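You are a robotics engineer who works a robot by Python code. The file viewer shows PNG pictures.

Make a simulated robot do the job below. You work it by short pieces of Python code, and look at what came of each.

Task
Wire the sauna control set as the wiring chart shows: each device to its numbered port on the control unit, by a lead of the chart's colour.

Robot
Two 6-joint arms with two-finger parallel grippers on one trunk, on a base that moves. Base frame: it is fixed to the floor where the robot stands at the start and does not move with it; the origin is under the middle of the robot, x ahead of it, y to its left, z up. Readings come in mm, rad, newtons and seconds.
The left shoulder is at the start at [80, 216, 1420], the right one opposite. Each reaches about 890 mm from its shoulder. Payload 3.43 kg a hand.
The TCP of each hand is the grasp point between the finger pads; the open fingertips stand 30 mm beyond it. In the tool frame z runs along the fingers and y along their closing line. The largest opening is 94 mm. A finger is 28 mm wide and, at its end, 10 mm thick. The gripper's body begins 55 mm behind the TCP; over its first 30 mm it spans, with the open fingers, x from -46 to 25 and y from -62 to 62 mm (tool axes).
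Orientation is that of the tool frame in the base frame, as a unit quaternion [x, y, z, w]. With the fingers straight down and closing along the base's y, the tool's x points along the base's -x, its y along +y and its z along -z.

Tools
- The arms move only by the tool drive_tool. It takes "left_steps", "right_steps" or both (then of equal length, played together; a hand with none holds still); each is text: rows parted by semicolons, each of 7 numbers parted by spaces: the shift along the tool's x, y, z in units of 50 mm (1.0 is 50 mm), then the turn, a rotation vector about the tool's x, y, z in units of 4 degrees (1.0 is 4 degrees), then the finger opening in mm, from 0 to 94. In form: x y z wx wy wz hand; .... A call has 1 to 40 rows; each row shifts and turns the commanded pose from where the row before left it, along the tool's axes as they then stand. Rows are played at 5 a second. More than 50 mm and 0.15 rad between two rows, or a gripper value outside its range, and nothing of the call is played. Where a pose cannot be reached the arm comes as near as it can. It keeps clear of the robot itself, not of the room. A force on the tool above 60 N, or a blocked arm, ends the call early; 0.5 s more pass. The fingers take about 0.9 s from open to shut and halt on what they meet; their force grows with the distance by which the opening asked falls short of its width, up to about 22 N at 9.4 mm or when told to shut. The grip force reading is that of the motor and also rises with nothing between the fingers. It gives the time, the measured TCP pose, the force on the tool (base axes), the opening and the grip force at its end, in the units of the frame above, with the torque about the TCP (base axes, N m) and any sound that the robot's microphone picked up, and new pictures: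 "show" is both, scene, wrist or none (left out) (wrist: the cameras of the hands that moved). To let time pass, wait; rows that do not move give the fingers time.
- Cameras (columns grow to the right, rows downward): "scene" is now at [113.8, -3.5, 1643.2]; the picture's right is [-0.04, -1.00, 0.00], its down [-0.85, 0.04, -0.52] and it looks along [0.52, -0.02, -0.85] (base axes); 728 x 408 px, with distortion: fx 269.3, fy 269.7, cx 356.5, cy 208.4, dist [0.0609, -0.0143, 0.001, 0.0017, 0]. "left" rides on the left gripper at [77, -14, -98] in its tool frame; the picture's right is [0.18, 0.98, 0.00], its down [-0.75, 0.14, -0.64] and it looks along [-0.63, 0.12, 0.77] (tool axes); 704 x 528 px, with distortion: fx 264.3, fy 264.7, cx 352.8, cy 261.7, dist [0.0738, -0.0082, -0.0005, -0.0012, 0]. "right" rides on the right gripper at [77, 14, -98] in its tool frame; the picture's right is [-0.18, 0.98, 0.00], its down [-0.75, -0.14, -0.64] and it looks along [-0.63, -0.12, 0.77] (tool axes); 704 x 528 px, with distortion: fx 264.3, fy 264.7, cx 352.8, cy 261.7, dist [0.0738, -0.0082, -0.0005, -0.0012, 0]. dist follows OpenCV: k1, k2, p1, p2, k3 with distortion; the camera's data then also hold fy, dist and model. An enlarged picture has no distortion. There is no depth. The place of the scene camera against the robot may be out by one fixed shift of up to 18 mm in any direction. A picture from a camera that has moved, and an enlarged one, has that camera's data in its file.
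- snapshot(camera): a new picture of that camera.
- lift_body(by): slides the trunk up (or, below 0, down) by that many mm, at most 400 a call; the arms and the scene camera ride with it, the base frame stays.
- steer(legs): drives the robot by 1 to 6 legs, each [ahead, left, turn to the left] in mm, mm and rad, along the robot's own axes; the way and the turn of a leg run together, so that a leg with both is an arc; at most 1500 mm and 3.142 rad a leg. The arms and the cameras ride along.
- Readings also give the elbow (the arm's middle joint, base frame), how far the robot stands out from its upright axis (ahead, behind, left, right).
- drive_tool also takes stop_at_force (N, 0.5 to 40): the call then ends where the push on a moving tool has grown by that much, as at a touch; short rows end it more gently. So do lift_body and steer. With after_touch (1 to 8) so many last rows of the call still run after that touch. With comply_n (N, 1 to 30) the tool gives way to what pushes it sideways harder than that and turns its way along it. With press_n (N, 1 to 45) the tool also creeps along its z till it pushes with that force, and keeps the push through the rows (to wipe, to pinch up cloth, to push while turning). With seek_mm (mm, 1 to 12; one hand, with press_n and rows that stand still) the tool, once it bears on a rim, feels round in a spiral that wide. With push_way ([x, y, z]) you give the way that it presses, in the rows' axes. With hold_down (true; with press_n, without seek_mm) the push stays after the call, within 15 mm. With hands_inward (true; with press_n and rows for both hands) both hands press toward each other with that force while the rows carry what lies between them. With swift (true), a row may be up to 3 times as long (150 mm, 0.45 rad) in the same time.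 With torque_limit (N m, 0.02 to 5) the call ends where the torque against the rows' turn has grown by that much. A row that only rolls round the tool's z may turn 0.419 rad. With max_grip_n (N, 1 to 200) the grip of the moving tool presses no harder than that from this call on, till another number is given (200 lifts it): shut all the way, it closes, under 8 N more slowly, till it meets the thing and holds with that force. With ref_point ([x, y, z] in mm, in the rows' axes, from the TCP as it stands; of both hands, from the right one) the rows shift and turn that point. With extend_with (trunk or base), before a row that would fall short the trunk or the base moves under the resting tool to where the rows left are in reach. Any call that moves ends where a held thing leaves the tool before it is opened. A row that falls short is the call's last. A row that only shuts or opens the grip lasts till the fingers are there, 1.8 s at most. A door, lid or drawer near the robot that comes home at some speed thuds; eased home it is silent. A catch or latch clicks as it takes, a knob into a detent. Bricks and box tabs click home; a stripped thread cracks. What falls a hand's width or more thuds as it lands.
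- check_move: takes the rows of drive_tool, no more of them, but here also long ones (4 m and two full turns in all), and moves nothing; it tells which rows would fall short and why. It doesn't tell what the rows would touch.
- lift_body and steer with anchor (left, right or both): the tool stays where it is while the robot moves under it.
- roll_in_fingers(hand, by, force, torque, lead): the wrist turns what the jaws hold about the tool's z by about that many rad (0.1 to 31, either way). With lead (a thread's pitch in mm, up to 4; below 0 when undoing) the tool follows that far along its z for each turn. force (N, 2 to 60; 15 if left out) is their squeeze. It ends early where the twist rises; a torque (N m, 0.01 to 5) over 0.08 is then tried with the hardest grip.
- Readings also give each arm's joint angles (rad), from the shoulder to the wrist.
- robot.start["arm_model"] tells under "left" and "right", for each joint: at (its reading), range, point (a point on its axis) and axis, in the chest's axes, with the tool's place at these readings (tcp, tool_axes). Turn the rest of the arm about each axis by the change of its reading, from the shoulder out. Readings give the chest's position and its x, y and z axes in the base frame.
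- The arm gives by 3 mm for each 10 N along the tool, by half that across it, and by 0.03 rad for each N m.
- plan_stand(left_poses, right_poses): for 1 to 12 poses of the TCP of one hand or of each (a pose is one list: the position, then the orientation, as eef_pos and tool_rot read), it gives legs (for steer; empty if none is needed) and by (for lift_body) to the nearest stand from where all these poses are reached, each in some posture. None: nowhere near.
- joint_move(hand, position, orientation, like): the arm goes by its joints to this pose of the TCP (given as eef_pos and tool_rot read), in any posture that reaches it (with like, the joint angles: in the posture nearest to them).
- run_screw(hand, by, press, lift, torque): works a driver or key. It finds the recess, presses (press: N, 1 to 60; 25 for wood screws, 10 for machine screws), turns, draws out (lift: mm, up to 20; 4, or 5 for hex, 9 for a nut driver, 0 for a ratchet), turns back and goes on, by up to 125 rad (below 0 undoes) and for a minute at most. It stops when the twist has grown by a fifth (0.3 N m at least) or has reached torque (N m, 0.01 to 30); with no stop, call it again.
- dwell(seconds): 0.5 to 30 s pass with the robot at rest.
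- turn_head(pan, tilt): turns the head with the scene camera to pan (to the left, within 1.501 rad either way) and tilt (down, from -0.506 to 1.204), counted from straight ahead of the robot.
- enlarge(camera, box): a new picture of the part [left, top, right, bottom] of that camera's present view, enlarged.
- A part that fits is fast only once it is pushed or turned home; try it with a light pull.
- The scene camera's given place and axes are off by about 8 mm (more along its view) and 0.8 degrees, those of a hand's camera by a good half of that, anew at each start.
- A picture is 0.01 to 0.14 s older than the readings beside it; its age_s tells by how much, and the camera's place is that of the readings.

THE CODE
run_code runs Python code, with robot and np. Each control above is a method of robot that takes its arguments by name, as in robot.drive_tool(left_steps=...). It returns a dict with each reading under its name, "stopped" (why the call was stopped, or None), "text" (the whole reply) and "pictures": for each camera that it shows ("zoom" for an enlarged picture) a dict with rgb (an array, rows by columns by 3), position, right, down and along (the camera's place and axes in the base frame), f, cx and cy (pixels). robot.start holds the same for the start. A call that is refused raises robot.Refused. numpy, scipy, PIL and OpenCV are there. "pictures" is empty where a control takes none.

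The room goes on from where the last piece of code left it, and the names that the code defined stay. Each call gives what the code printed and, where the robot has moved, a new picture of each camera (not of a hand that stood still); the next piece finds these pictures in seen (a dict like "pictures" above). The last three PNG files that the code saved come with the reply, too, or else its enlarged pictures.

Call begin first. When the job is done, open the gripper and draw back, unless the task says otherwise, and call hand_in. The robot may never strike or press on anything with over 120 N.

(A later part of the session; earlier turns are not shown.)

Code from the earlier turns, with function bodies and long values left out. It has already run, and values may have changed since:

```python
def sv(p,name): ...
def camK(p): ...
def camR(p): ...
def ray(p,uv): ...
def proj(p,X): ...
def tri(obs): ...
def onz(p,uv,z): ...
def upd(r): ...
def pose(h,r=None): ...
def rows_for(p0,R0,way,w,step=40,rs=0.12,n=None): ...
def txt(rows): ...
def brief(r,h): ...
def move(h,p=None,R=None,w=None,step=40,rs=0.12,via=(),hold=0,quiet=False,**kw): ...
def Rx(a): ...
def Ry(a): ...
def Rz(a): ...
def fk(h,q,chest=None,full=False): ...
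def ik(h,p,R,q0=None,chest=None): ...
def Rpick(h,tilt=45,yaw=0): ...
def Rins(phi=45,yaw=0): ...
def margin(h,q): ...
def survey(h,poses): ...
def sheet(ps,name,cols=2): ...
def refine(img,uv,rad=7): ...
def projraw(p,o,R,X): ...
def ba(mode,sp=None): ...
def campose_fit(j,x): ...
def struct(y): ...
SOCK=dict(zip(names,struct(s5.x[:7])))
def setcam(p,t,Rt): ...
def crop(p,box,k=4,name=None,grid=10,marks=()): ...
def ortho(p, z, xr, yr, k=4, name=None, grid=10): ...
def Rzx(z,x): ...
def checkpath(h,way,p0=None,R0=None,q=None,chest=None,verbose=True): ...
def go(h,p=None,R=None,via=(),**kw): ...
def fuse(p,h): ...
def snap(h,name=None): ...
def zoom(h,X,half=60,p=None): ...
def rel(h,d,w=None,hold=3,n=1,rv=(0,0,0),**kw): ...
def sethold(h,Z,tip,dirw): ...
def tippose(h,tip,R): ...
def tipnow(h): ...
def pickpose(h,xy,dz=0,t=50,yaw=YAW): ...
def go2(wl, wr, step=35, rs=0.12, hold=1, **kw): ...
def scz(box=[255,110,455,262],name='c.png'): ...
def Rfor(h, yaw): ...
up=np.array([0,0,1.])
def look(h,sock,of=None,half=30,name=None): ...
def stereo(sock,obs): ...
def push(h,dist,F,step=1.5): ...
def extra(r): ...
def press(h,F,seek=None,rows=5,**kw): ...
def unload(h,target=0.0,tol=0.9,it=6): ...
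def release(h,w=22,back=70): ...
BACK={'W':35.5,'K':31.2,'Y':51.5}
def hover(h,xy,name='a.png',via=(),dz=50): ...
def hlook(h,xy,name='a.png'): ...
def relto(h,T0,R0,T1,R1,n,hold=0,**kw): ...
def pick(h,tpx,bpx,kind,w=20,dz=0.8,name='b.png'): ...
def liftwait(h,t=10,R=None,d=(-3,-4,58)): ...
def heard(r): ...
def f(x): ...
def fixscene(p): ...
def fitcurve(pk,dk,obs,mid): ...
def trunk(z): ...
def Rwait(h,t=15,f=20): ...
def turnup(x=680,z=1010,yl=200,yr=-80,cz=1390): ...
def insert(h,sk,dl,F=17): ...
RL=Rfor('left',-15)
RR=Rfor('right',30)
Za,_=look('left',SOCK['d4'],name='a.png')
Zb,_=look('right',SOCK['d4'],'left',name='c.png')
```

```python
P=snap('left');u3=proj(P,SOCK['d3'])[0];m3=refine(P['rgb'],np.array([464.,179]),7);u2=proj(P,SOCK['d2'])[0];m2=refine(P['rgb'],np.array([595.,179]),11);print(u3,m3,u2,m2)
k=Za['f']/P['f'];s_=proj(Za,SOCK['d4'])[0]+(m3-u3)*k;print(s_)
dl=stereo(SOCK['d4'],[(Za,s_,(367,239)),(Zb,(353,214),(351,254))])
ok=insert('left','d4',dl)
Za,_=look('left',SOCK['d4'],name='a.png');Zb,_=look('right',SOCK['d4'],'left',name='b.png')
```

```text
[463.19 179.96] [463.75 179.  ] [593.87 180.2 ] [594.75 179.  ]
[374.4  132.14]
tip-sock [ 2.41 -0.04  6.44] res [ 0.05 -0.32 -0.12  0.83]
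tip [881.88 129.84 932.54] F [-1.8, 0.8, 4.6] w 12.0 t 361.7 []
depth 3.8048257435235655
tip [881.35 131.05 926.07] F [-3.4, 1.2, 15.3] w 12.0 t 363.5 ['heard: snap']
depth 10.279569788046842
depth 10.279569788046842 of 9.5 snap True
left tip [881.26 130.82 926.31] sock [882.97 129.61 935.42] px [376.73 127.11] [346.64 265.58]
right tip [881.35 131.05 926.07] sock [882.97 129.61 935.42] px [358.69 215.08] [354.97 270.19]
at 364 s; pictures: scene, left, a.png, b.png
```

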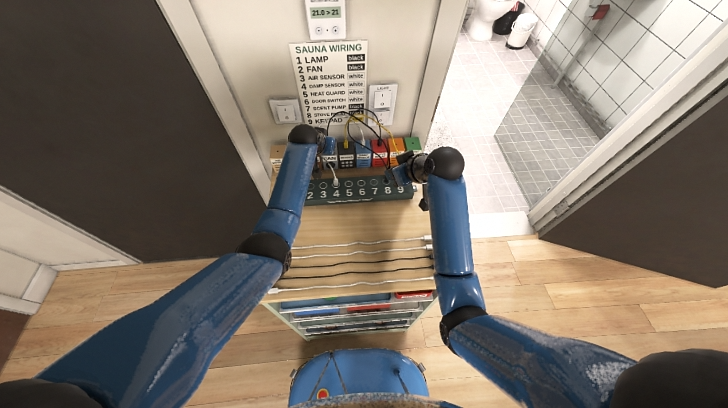

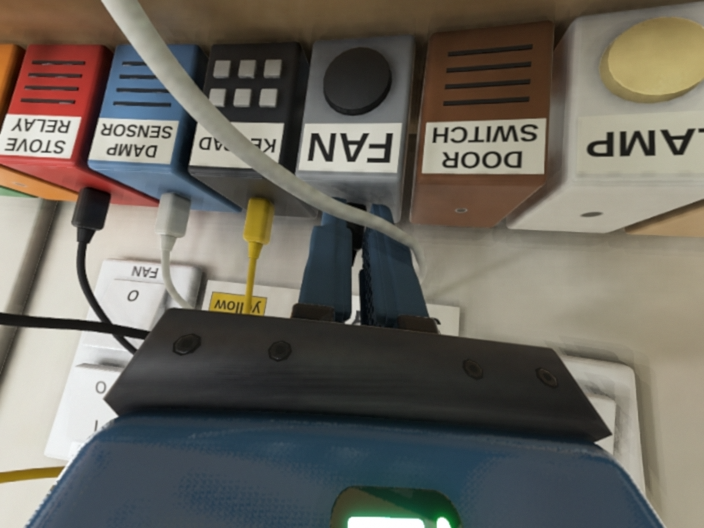

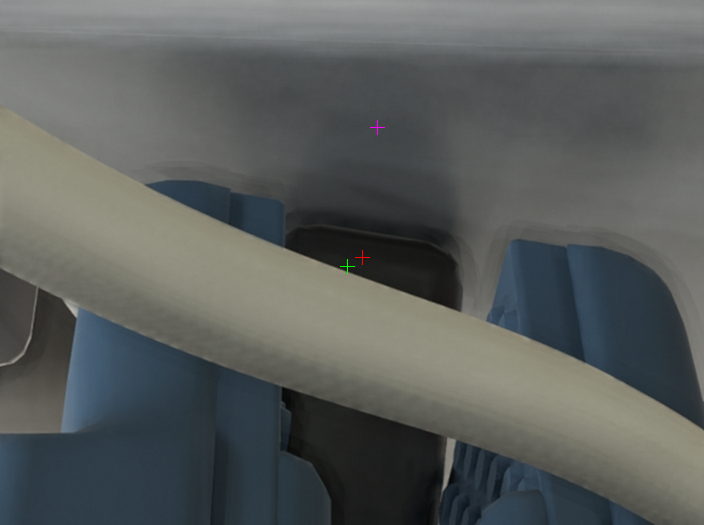

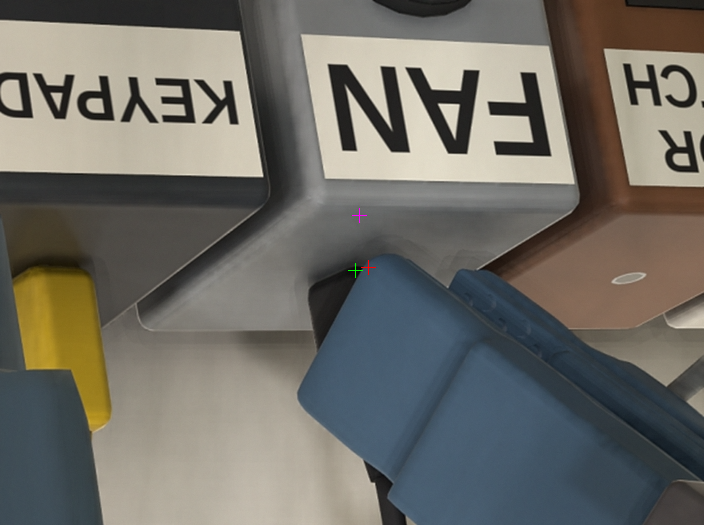

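```python
release('left',back=130)
sv(zoom('left',SOCK['d4']+up*12,40),'c.png')
go('left',[735,390,1010],Rins(35,-65),via=[([750,270,1085],Rins(40,-30))],w=80,quiet=True)
RR=Rfor('right',20)
p,R=tippose('right',SOCK['p2']+up*8,RR)
go('right',p,R,via=[(p+[-60,-90,70],R),(p+[-25,0,55],R),(p+[0,0,25],R)],step=25,hold=2)
Za,_=look('right',SOCK['p2'],name='a.png');Zb,_=look('left',SOCK['p2'],'right',name='b.png')
```

```text
unloaded F [-0.2, -0.6, 0.8] tip [883.15 129.93 927.02] []
open F [0.0, 0.3, -1.3] 22.2 []
back F [0.8, 0.5, 0.9] []
right pos [727.8 184.3 950.3] F [-0.4  0.5  0.2] w 12.0 gf 21.6 q [-0.6   0.5   0.    1.23 -0.19 -1.05  0.28] t 378.6 stop None
   err [-0.94  0.76 -0.44] [-0.17 -0.32  0.15]
right tip [752.11 192.96 903.3 ] sock [752.82 192.51 896.42] px [353.5  239.84] [334.9  151.49]
left tip [752.12 193.21 904.09] sock [752.82 192.51 896.42] px [354.31 260.76] [366.79 214.19]
at 379 s; pictures: scene, right, left, c.png, a.png, b.png
```

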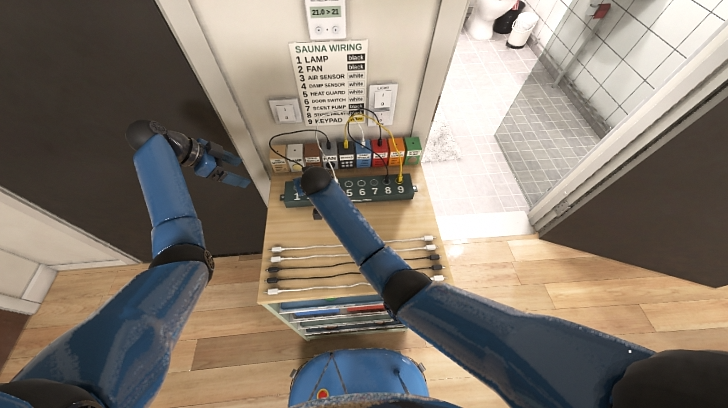

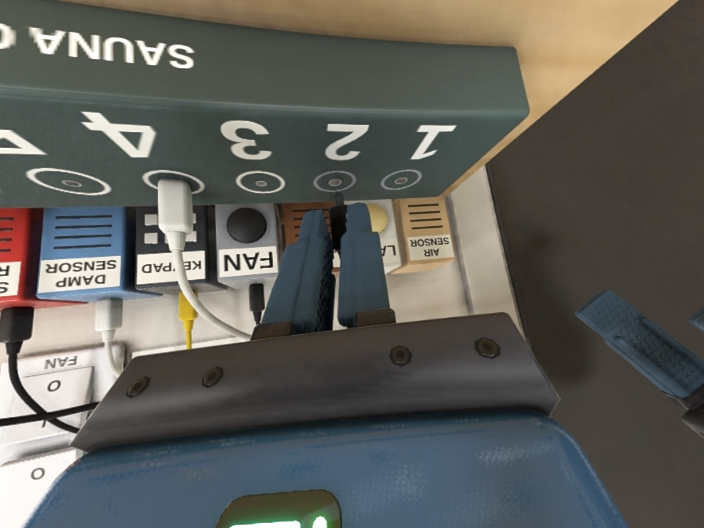

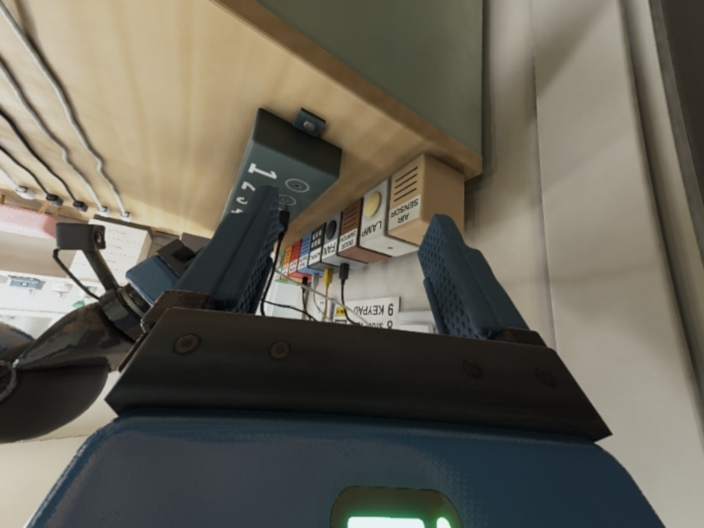

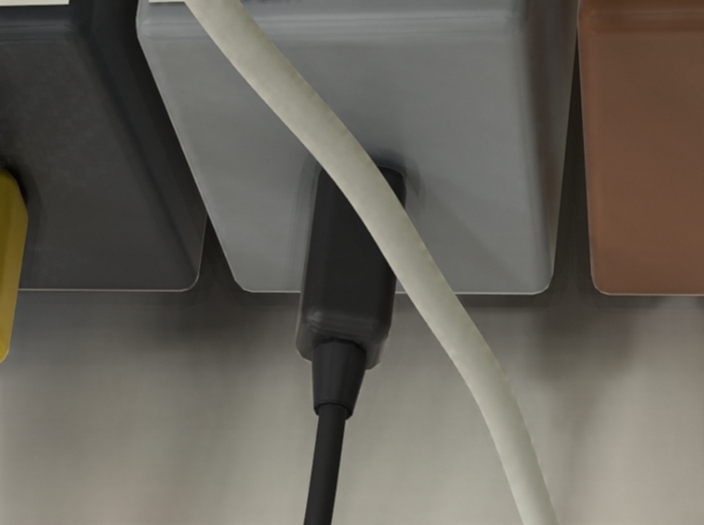

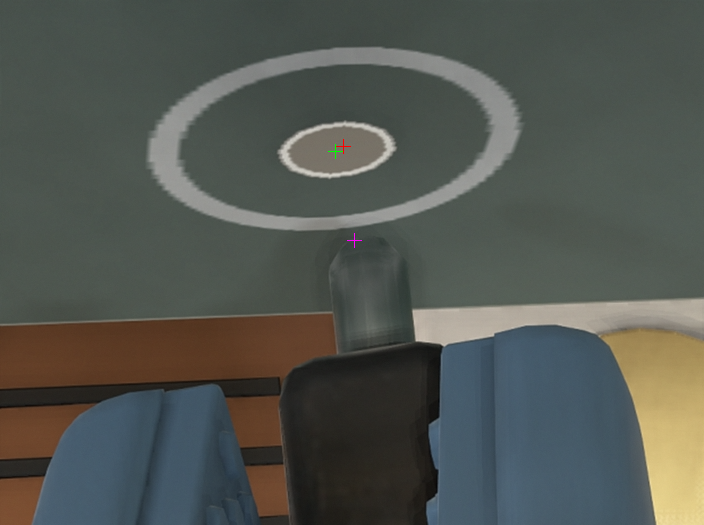

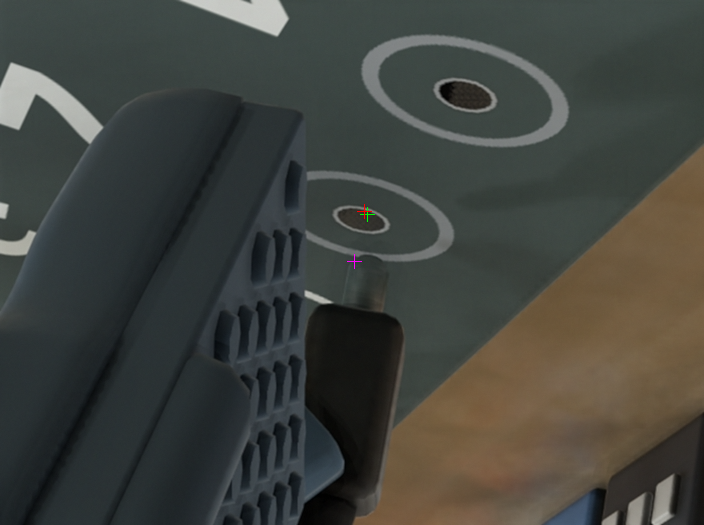

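```python
dl=stereo(SOCK['p2'],[(Za,(337,150),(368,239)),(Zb,(362,219),(369,257))])
ok=insert('right','p2',dl)
Zb,_=look('left',SOCK['p2'],'right',name='b.png')
if ok:
    release('right');sv(zoom('right',SOCK['p2']+up*12,40),'a.png')
    go('right',[620,-200,1010],Rins(38,15),via=[([630,60,1020],Rins(40,20))],quiet=True)
    go('left',[620,330,1020],Rins(38,-20),quiet=True,w=34)
    scz([255,80,455,232])
```

```text
tip-sock [1.41 1.75 5.93] res [-0.04  0.15 -0.05 -0.3 ]
tip [750.88 190.42 895.1 ] F [-0.3, 0.4, 4.7] w 12.0 t 382.0 []
depth 3.0638761821666094
tip [751.45 190.41 891.68] F [-2.0, -1.2, 11.6] w 12.0 t 383.8 []
depth 6.477999158228272
tip [750.55 191.36 888.09] F [-0.2, -2.3, 16.5] w 12.0 t 385.6 ['heard: snap']
depth 10.068773713948872
depth 10.068773713948872 of 9.5 snap True
left tip [750.55 191.36 888.09] sock [752.82 192.51 896.42] px [357.52 207.54] [366.25 263.69]
unloaded F [1.4, 1.7, 1.9] tip [750.84 191.22 889.72] []
open F [-0.7, -0.9, 0.5] 22.0 []
back F [-0.7, 0.5, -0.4] []
at 397 s; pictures: scene, right, left, b.png, a.png, c.png
```

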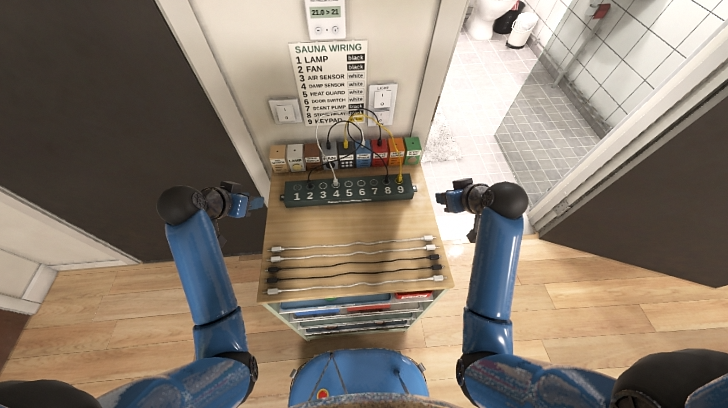

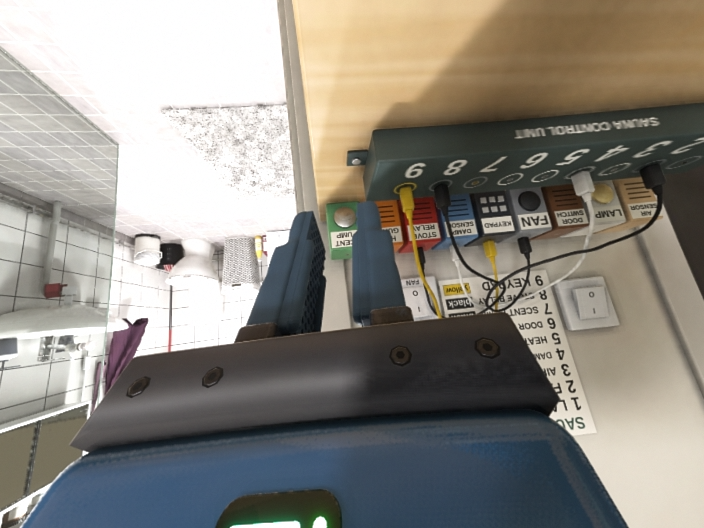

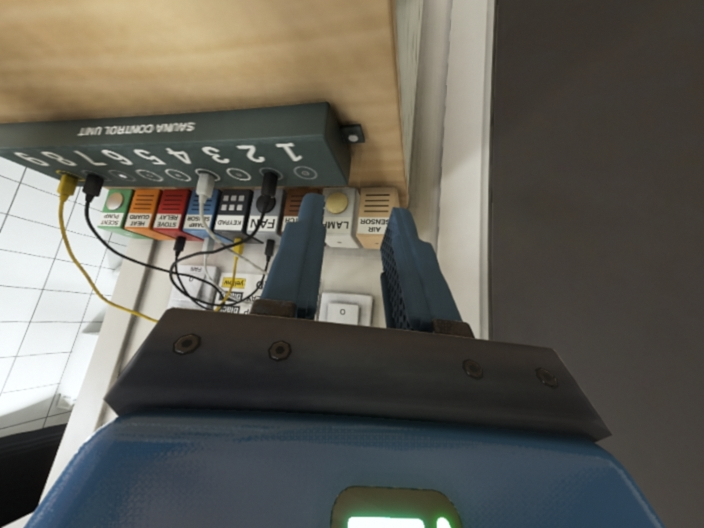

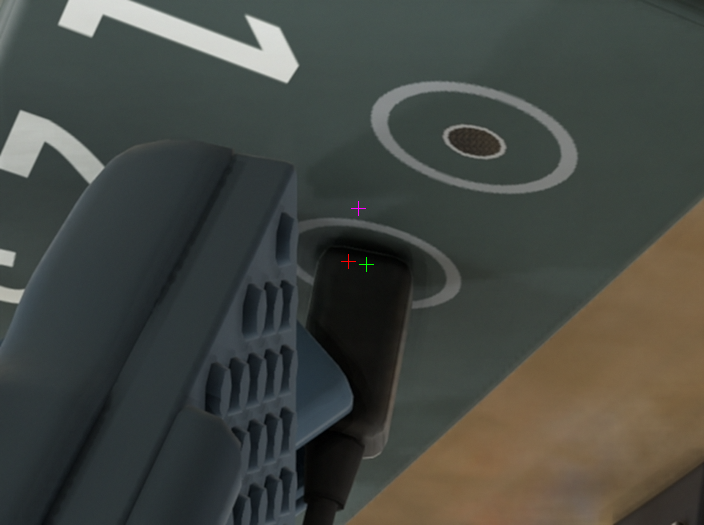

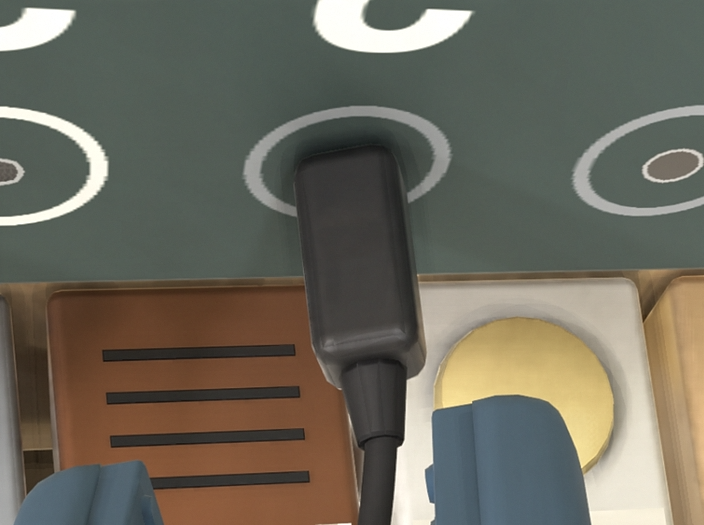

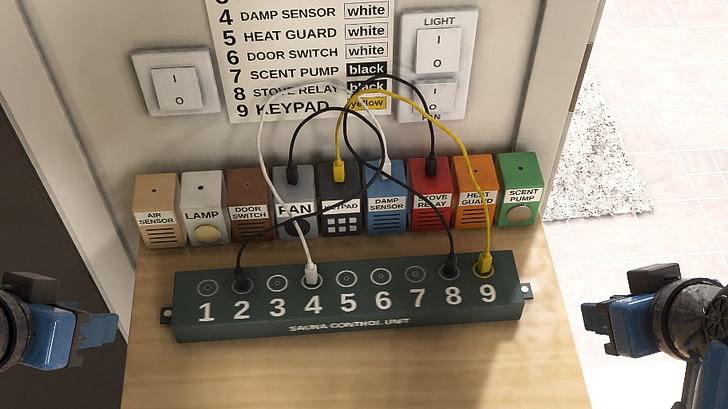

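```python
trunk(1465)
hover('left',(548,277))
```

```text
chest [91.5, 55.3, 1463.3] None
at 403 s; pictures: scene, right, left, a.png
```

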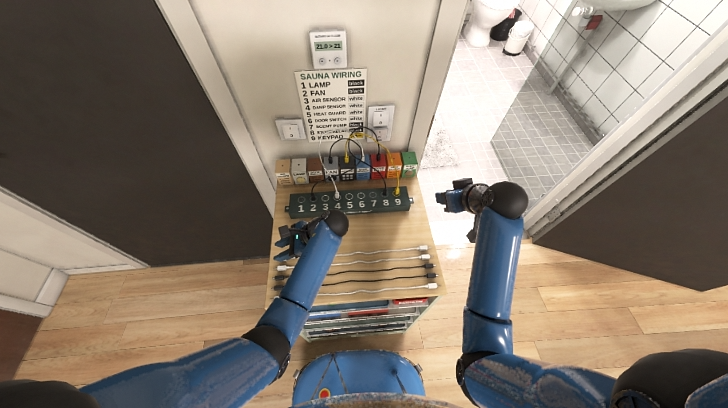

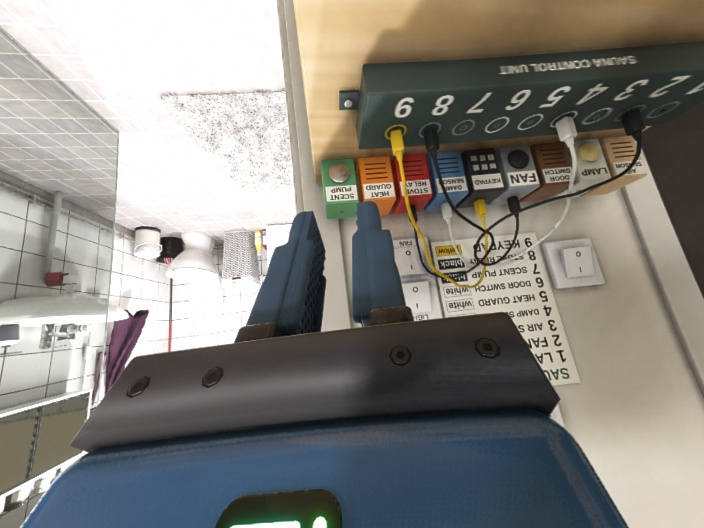

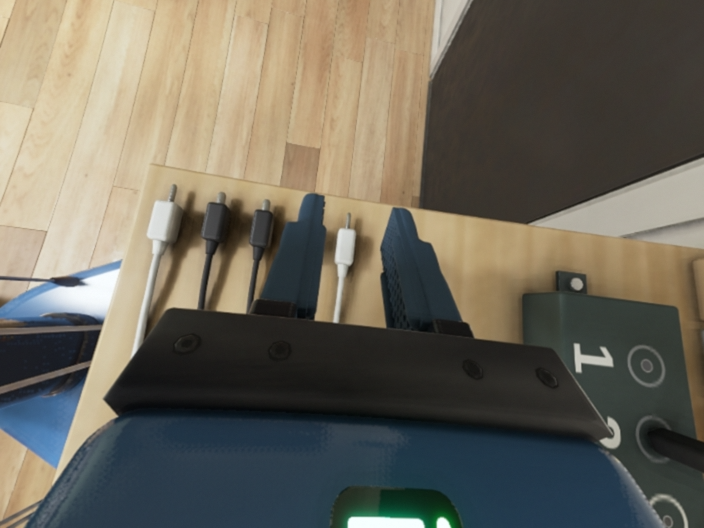

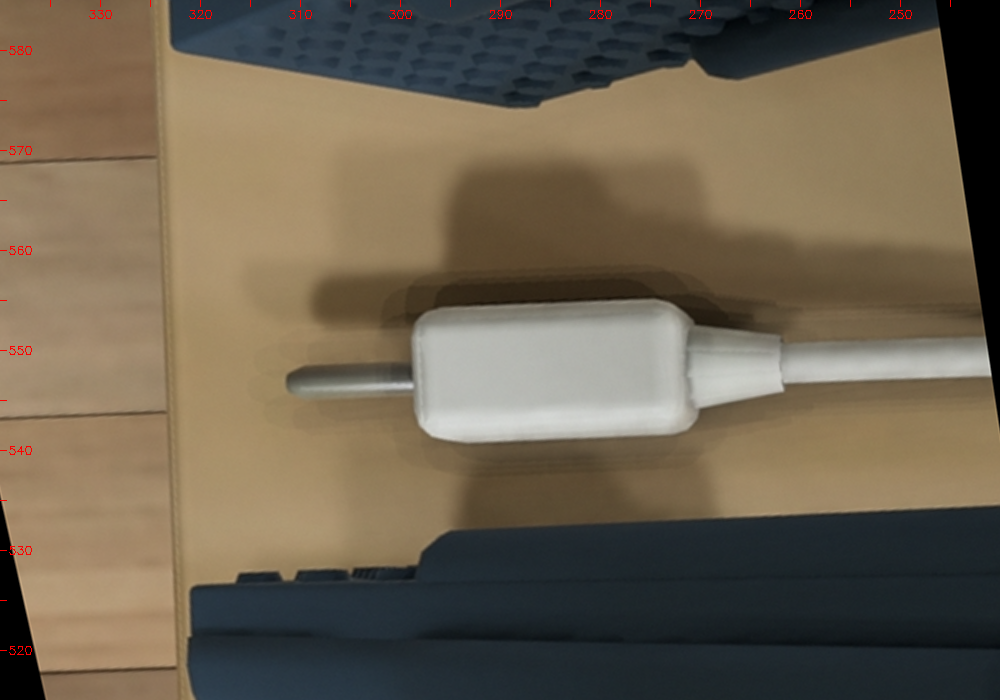

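```python
BACK.update(W=34.8,K=30.4)
pick('left',(285,382),(783,363),'W')
liftwait('left',R=Rwait('left',15,12),d=(-3,-3,58))
hover('right',(568,-160),via=[([600,-180,1000],Rins(35,0))])
```

```text
tip [546.8 311.5] yaw 2.184923826084343
corner [548.89 276.73 862.32] want [548.13 276.73] 862.0999999999999 F [-0.6, -1.0, -0.9] []
w 12.2 gf 21.9 F [-0.2, 0.0, 1.0]
{'tip': array([12.69,  0.2 , 53.98]), 'd': array([0.64, 0.  , 0.77]), 'kind': 'W'}
at 414 s; pictures: scene, right, left, b.png, a.png
```

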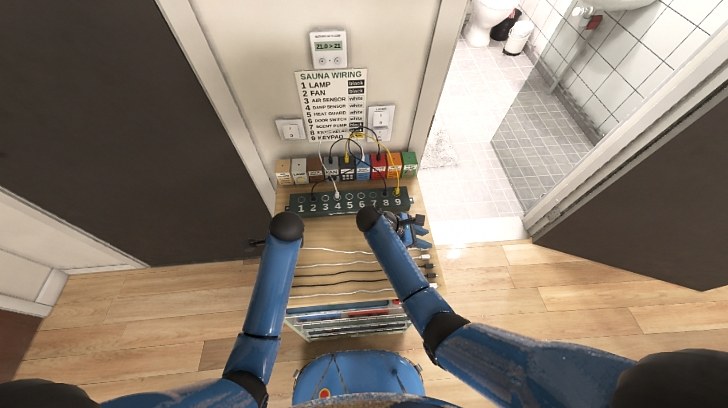

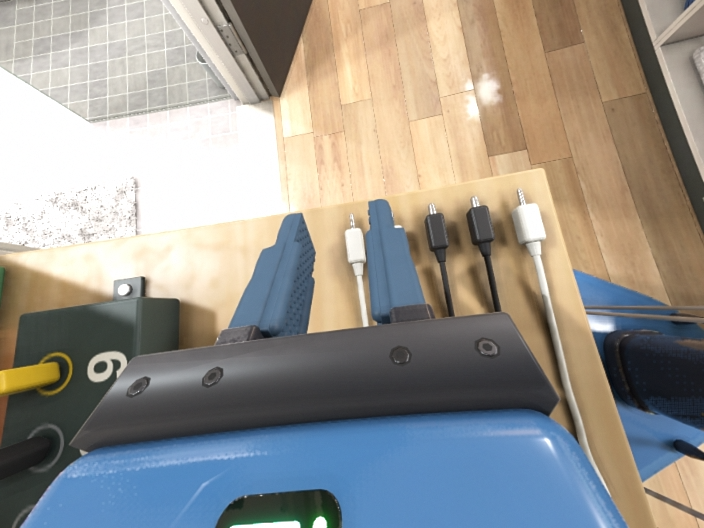

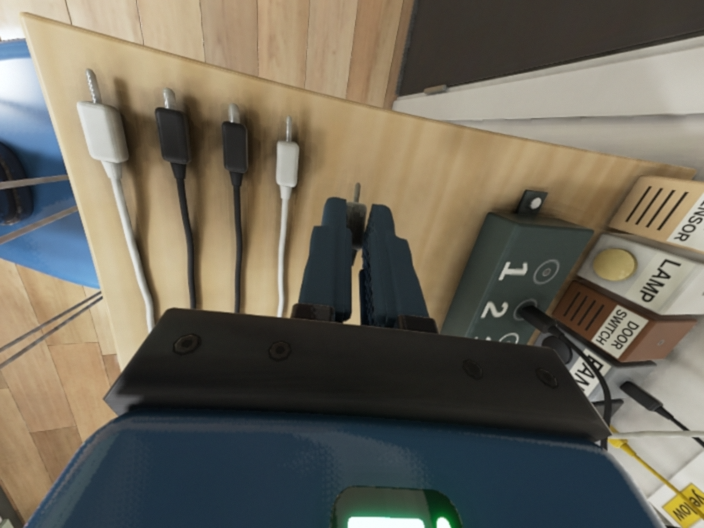

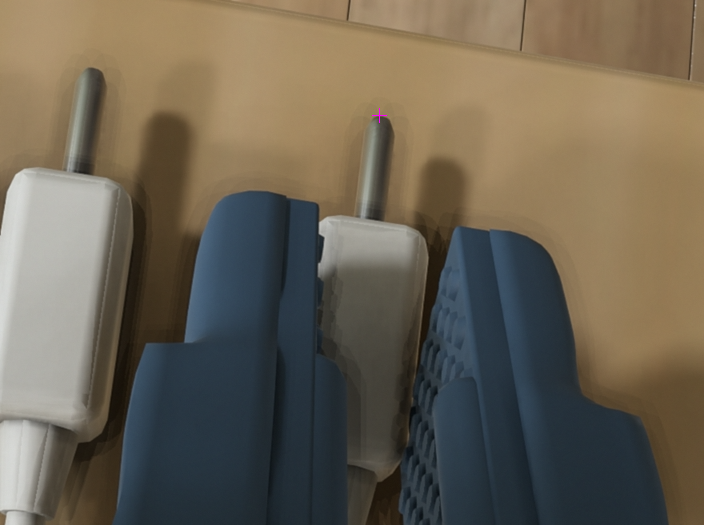

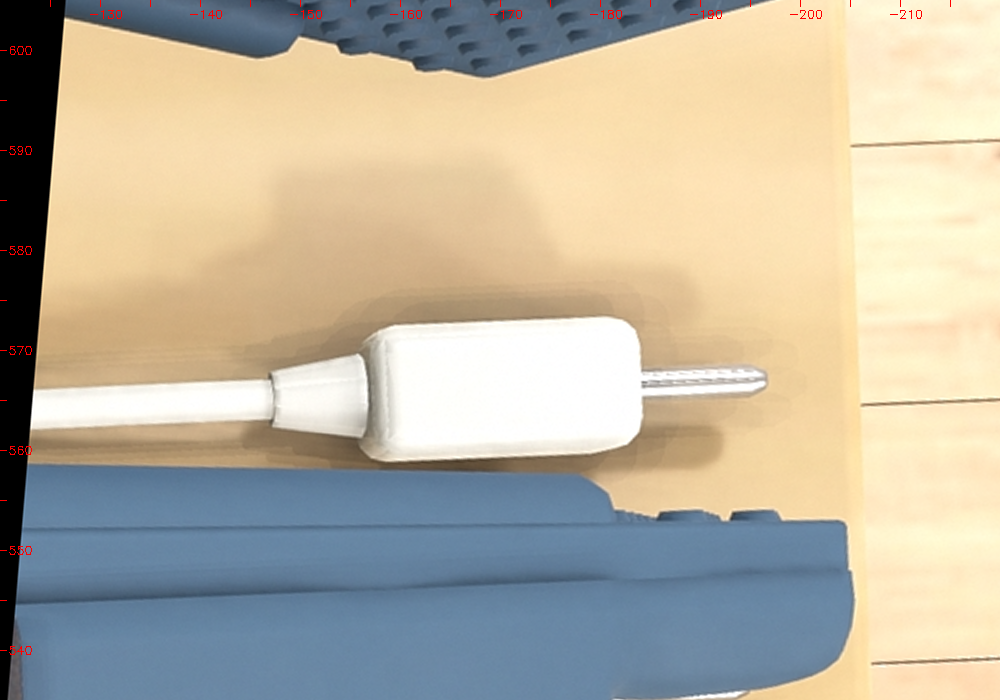

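```python
pick('right',(768,380),(272,400),'W',dz=0.3)
turnup(x=630,z=975,yl=200,yr=-90)
RL=Rfor('left',-25);RR=Rfor('right',45)
go2([tippose('left',[670,90,1045],RL),tippose('left',[705,60,1045],RL),tippose('left',[705,70,1040],RL)],[tippose('right',[740,-170,1045],RR),tippose('right',[850,-150,1040],RR),tippose('right',[890,-108,1020],RR)],step=25,hold=0)
go2([tippose('left',[700,70,990],RL)],[tippose('right',SOCK['d8']+up*8,RR)],step=12,hold=2,stop_at_force=5)
Za,_=look('right',SOCK['d8'],name='a.png');Zb,_=look('left',SOCK['d8'],'right',name='c.png')
```

```text
tip [ 567.  -196.8] yaw 2.309062789025682
corner [ 565.02 -162.77  861.14] want [ 565.6  -162.03] 861.5999999999999 F [0.0, -0.1, -0.3] []
w 12.4 gf 21.7 F [-0.3, -0.3, -0.3]
{'tip': array([13.16,  0.2 , 51.63]), 'd': array([0.64, 0.  , 0.77]), 'kind': 'W'}
left pos [ 605.  200. 1098.] F [-0.1 -0.5 -0.4] w 12.2 gf 22.3 q [-0.25 -0.02  0.    2.2  -0.18 -1.51  0.24] t 424.9 stop None
right pos [ 609.1  -91.6 1095.5] F [-0.8  0.1  0.4] w 12.4 gf 21.9 q [-0.2  -0.02  0.    2.2  -0.1  -1.49  0.13] t 424.9 stop None
chest [92.3, 56.5, 1394.5] None
left pos [ 681.9   82.  1088.5] F [-0.5  0.9  0. ] w 12.2 gf 22.4 q [-0.33  0.33  0.    1.97  0.07 -1.59 -0.08] t 430.0 stop None
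right pos [ 874.  -122.2 1066.8] F [ 0.2  0.1 -1.3] w 12.4 gf 21.5 q [ 0.09  0.84  0.    0.99  0.53 -1.36 -0.86] t 430.0 stop None
left pos [ 676.    80.2 1040.7] F [ 0.5  0.1 -0.3] w 12.2 gf 21.8 q [-0.34  0.25  0.    1.91  0.06 -1.47 -0.08] t 433.8 stop None
right pos [ 875.7 -119.7  992.2] F [ 0.  -0.1 -0.4] w 12.4 gf 21.7 q [ 0.09  0.84  0.    0.75  0.57 -1.16 -0.99] t 433.8 stop None
right tip [ 891.87 -103.43  943.77] sock [ 892.28 -102.21  935.42] px [351.78 252.12] [349.86 144.61]
left tip [ 891.85 -103.13  944.2 ] sock [ 892.28 -102.21  935.42] px [351.13 261.09] [365.16 213.48]
at 434 s; pictures: scene, right, left, b.png, a.png, c.png
```

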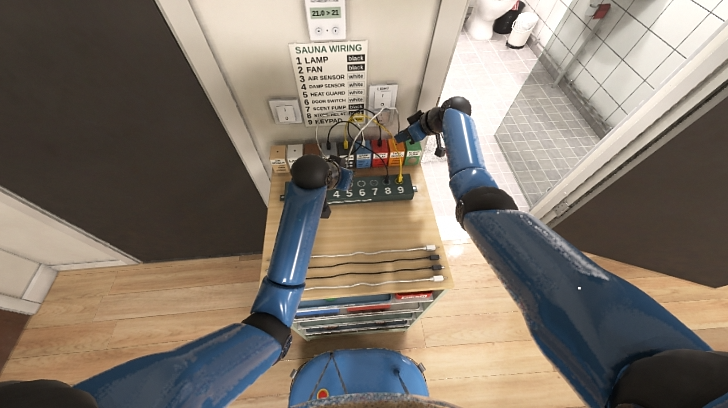

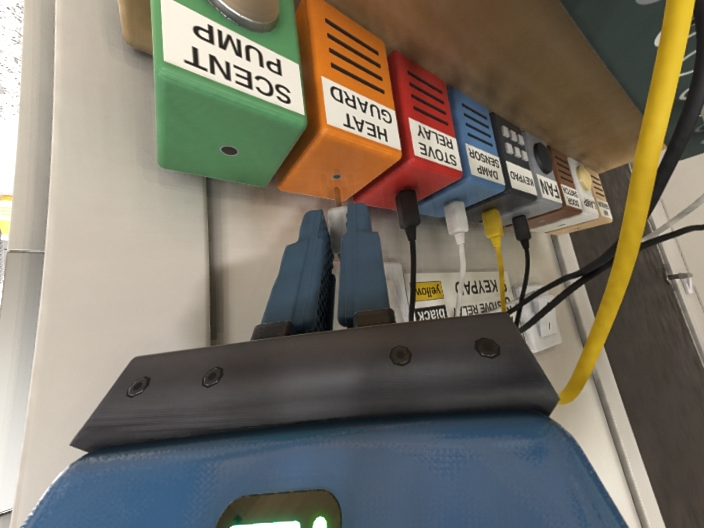

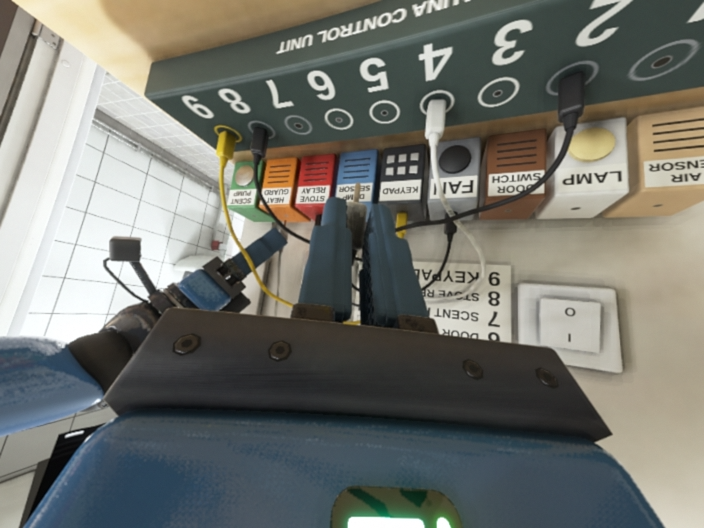

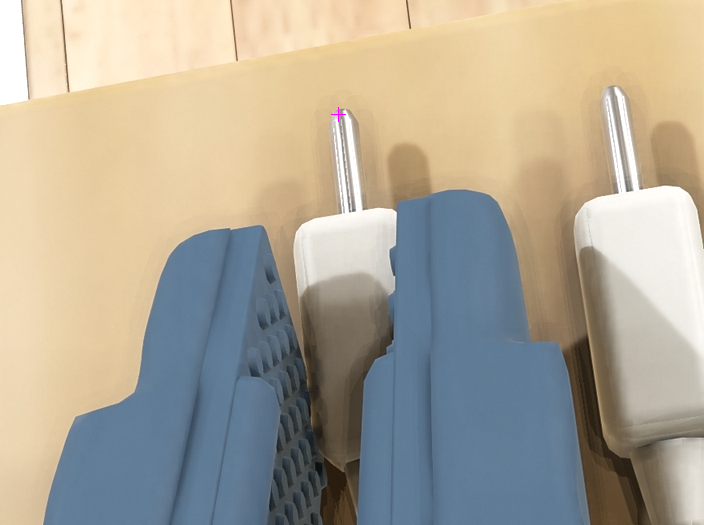

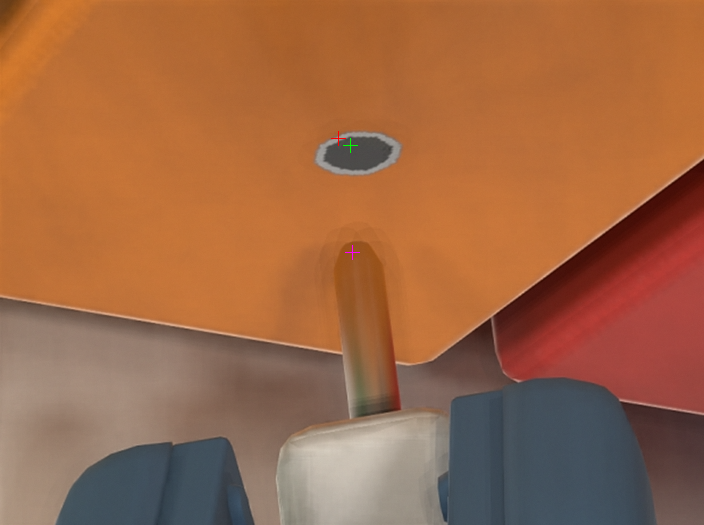

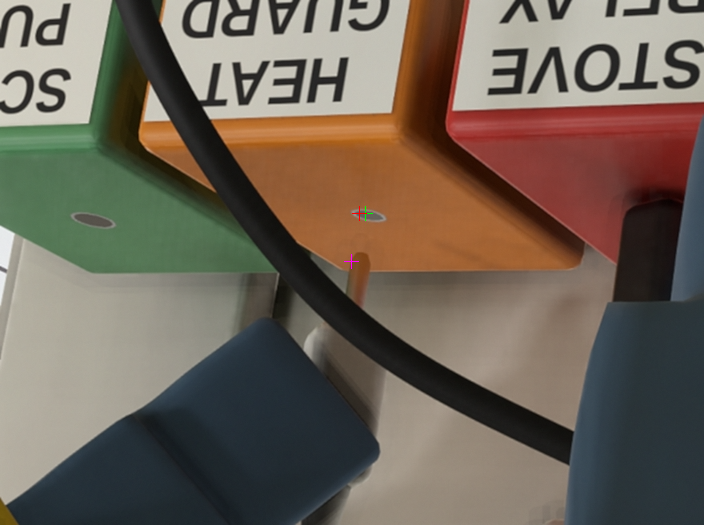

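```python
dl=stereo(SOCK['d8'],[(Za,(358,153),(358,241)),(Zb,(369,215),(361,252))])
ok=insert('right','d8',dl)
if ok:
    release('right',back=100)
    sv(zoom('right',SOCK['d8']+up*12,40),'c.png')
    go('right',[680,-130,1020],Rins(35,55),via=[([740,-190,1060],Rins(38,45))],w=80,quiet=True)
    RL=Rfor('left',-3)
    p,R=tippose('left',SOCK['p5']+up*8,RL)
    go('left',p,R,via=[(p+[-25,-3,50],R),(p+[0,0,25],R)],step=20,hold=2)
    Za,_=look('left',SOCK['p5'],name='a.png');Zb,_=look('right',SOCK['p5'],'left',name='b.png')
else:
    Za,_=look('right',SOCK['d8'],name='a.png');Zb,_=look('left',SOCK['d8'],'right',name='c.png')
```

```text
tip-sock [ 0.34 -0.64  6.47] res [-0.01  0.22 -0.11 -0.57]
tip [ 891.26 -102.84  931.  ] F [-2.0, -0.3, 3.3] w 12.4 t 436.6 []
depth 6.724150479957075
tip [ 891.44 -102.93  926.74] F [-3.3, -0.2, 12.4] w 12.4 t 438.3 []
depth 10.987471367129956
tip [ 891.69 -104.06  924.  ] F [-3.5, -0.1, 17.4] w 12.4 t 440.1 ['heard: snap']
depth 13.730734913707693
depth 13.730734913707693 of 14 snap True
unloaded F [0.1, 0.0, 0.8] tip [ 891.54 -104.26  923.96] []
open F [0.3, 0.0, -1.1] 22.1 []
back F [-0.2, -0.1, 0.0] []
left pos [732.4  66.5 953.9] F [ 0.2 -0.2  0.3] w 12.2 gf 22.1 q [-0.43  0.34  0.    1.49 -0.26 -1.17  0.39] t 452.0 stop None
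   err [-0.52 -1.22 -0.03] [-0.13 -0.28 -0.34]
left tip [757.44  65.58 903.99] sock [757.87  66.61 896.42] px [349.33 245.03] [375.85 146.64]
right tip [757.59  65.13 904.51] sock [757.87  66.61 896.42] px [353.08 258.94] [348.59 213.57]
at 452 s; pictures: scene, right, left, c.png, a.png, b.png
```

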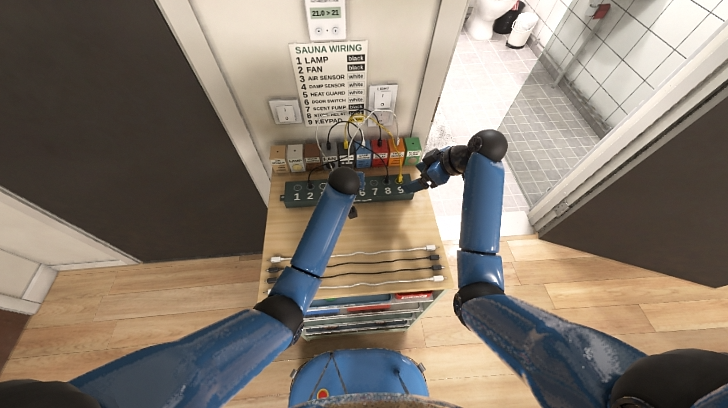

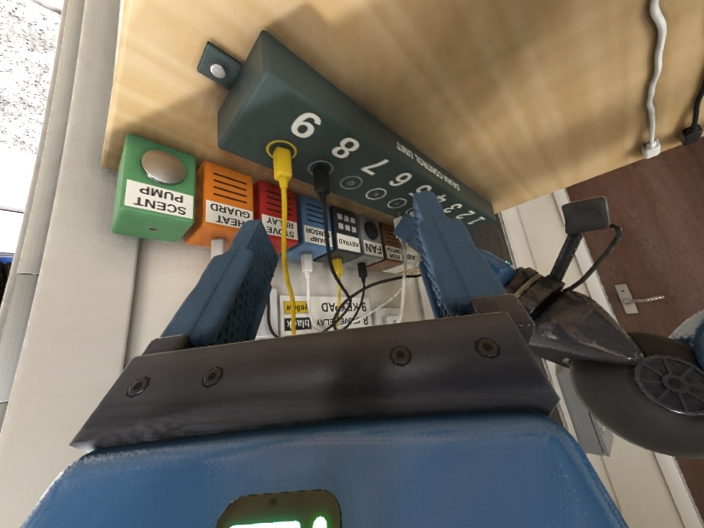

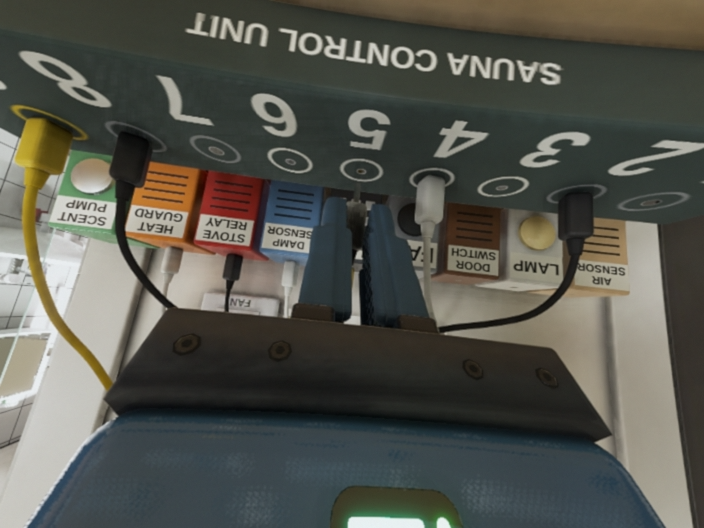

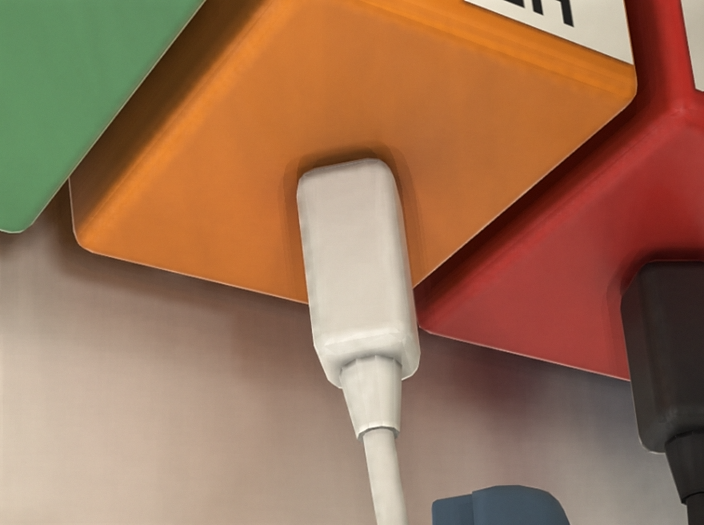

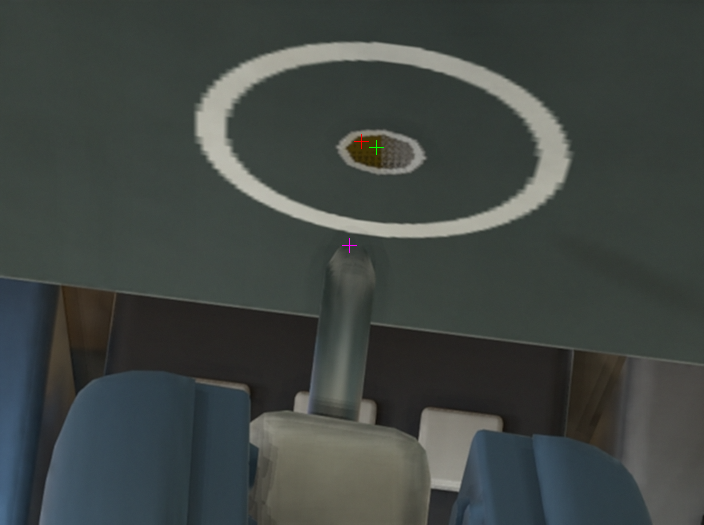

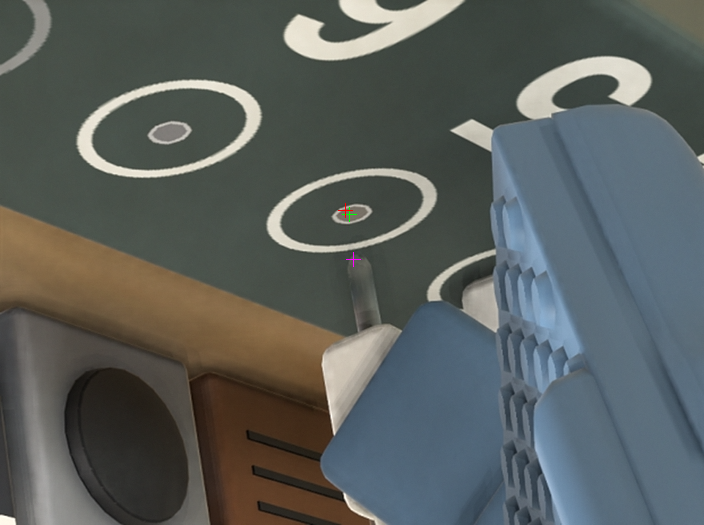

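```python
dl=stereo(SOCK['p5'],[(Za,(381,152),(352,243)),(Zb,(352,214),(358,253))])
ok=insert('left','p5',dl)
if ok:
    release('left',w=20);sv(zoom('left',SOCK['p5']+up*12,40),'b.png')
    go('right',[600,-220,1010],Rins(38,15),quiet=True,w=34)
    go('left',[590,280,1010],Rins(38,-10),via=[([620,100,1020],Rins(40,-5))],quiet=True,w=34)
    scz([255,80,455,232])
    trunk(1480)
    hover('left',(518,276))
```

```text
tip-sock [-0.58 -1.26  7.14] res [-0.01 -0.09 -0.01  0.2 ]
tip [758.18  66.14 889.86] F [-2.6, -0.3, 2.8] w 12.2 t 454.9 []
depth 7.51161641158285
tip [757.6   65.99 888.14] F [-2.8, -0.5, 11.7] w 12.2 t 456.7 []
depth 9.232254749417507
tip [758.81  66.41 882.55] F [-2.8, 0.7, 16.5] w 12.2 t 458.5 ['heard: snap']
depth 14.818028201108177
depth 14.818028201108177 of 14 snap True
unloaded F [0.9, -0.7, 1.2] tip [757.75  68.14 883.3 ] []
open F [0.1, 0.4, 0.0] 20.0 []
back F [-0.5, 0.9, 0.0] []
chest [91.1, 54.9, 1479.3] None
at 476 s; pictures: scene, right, left, b.png, c.png, a.png
```

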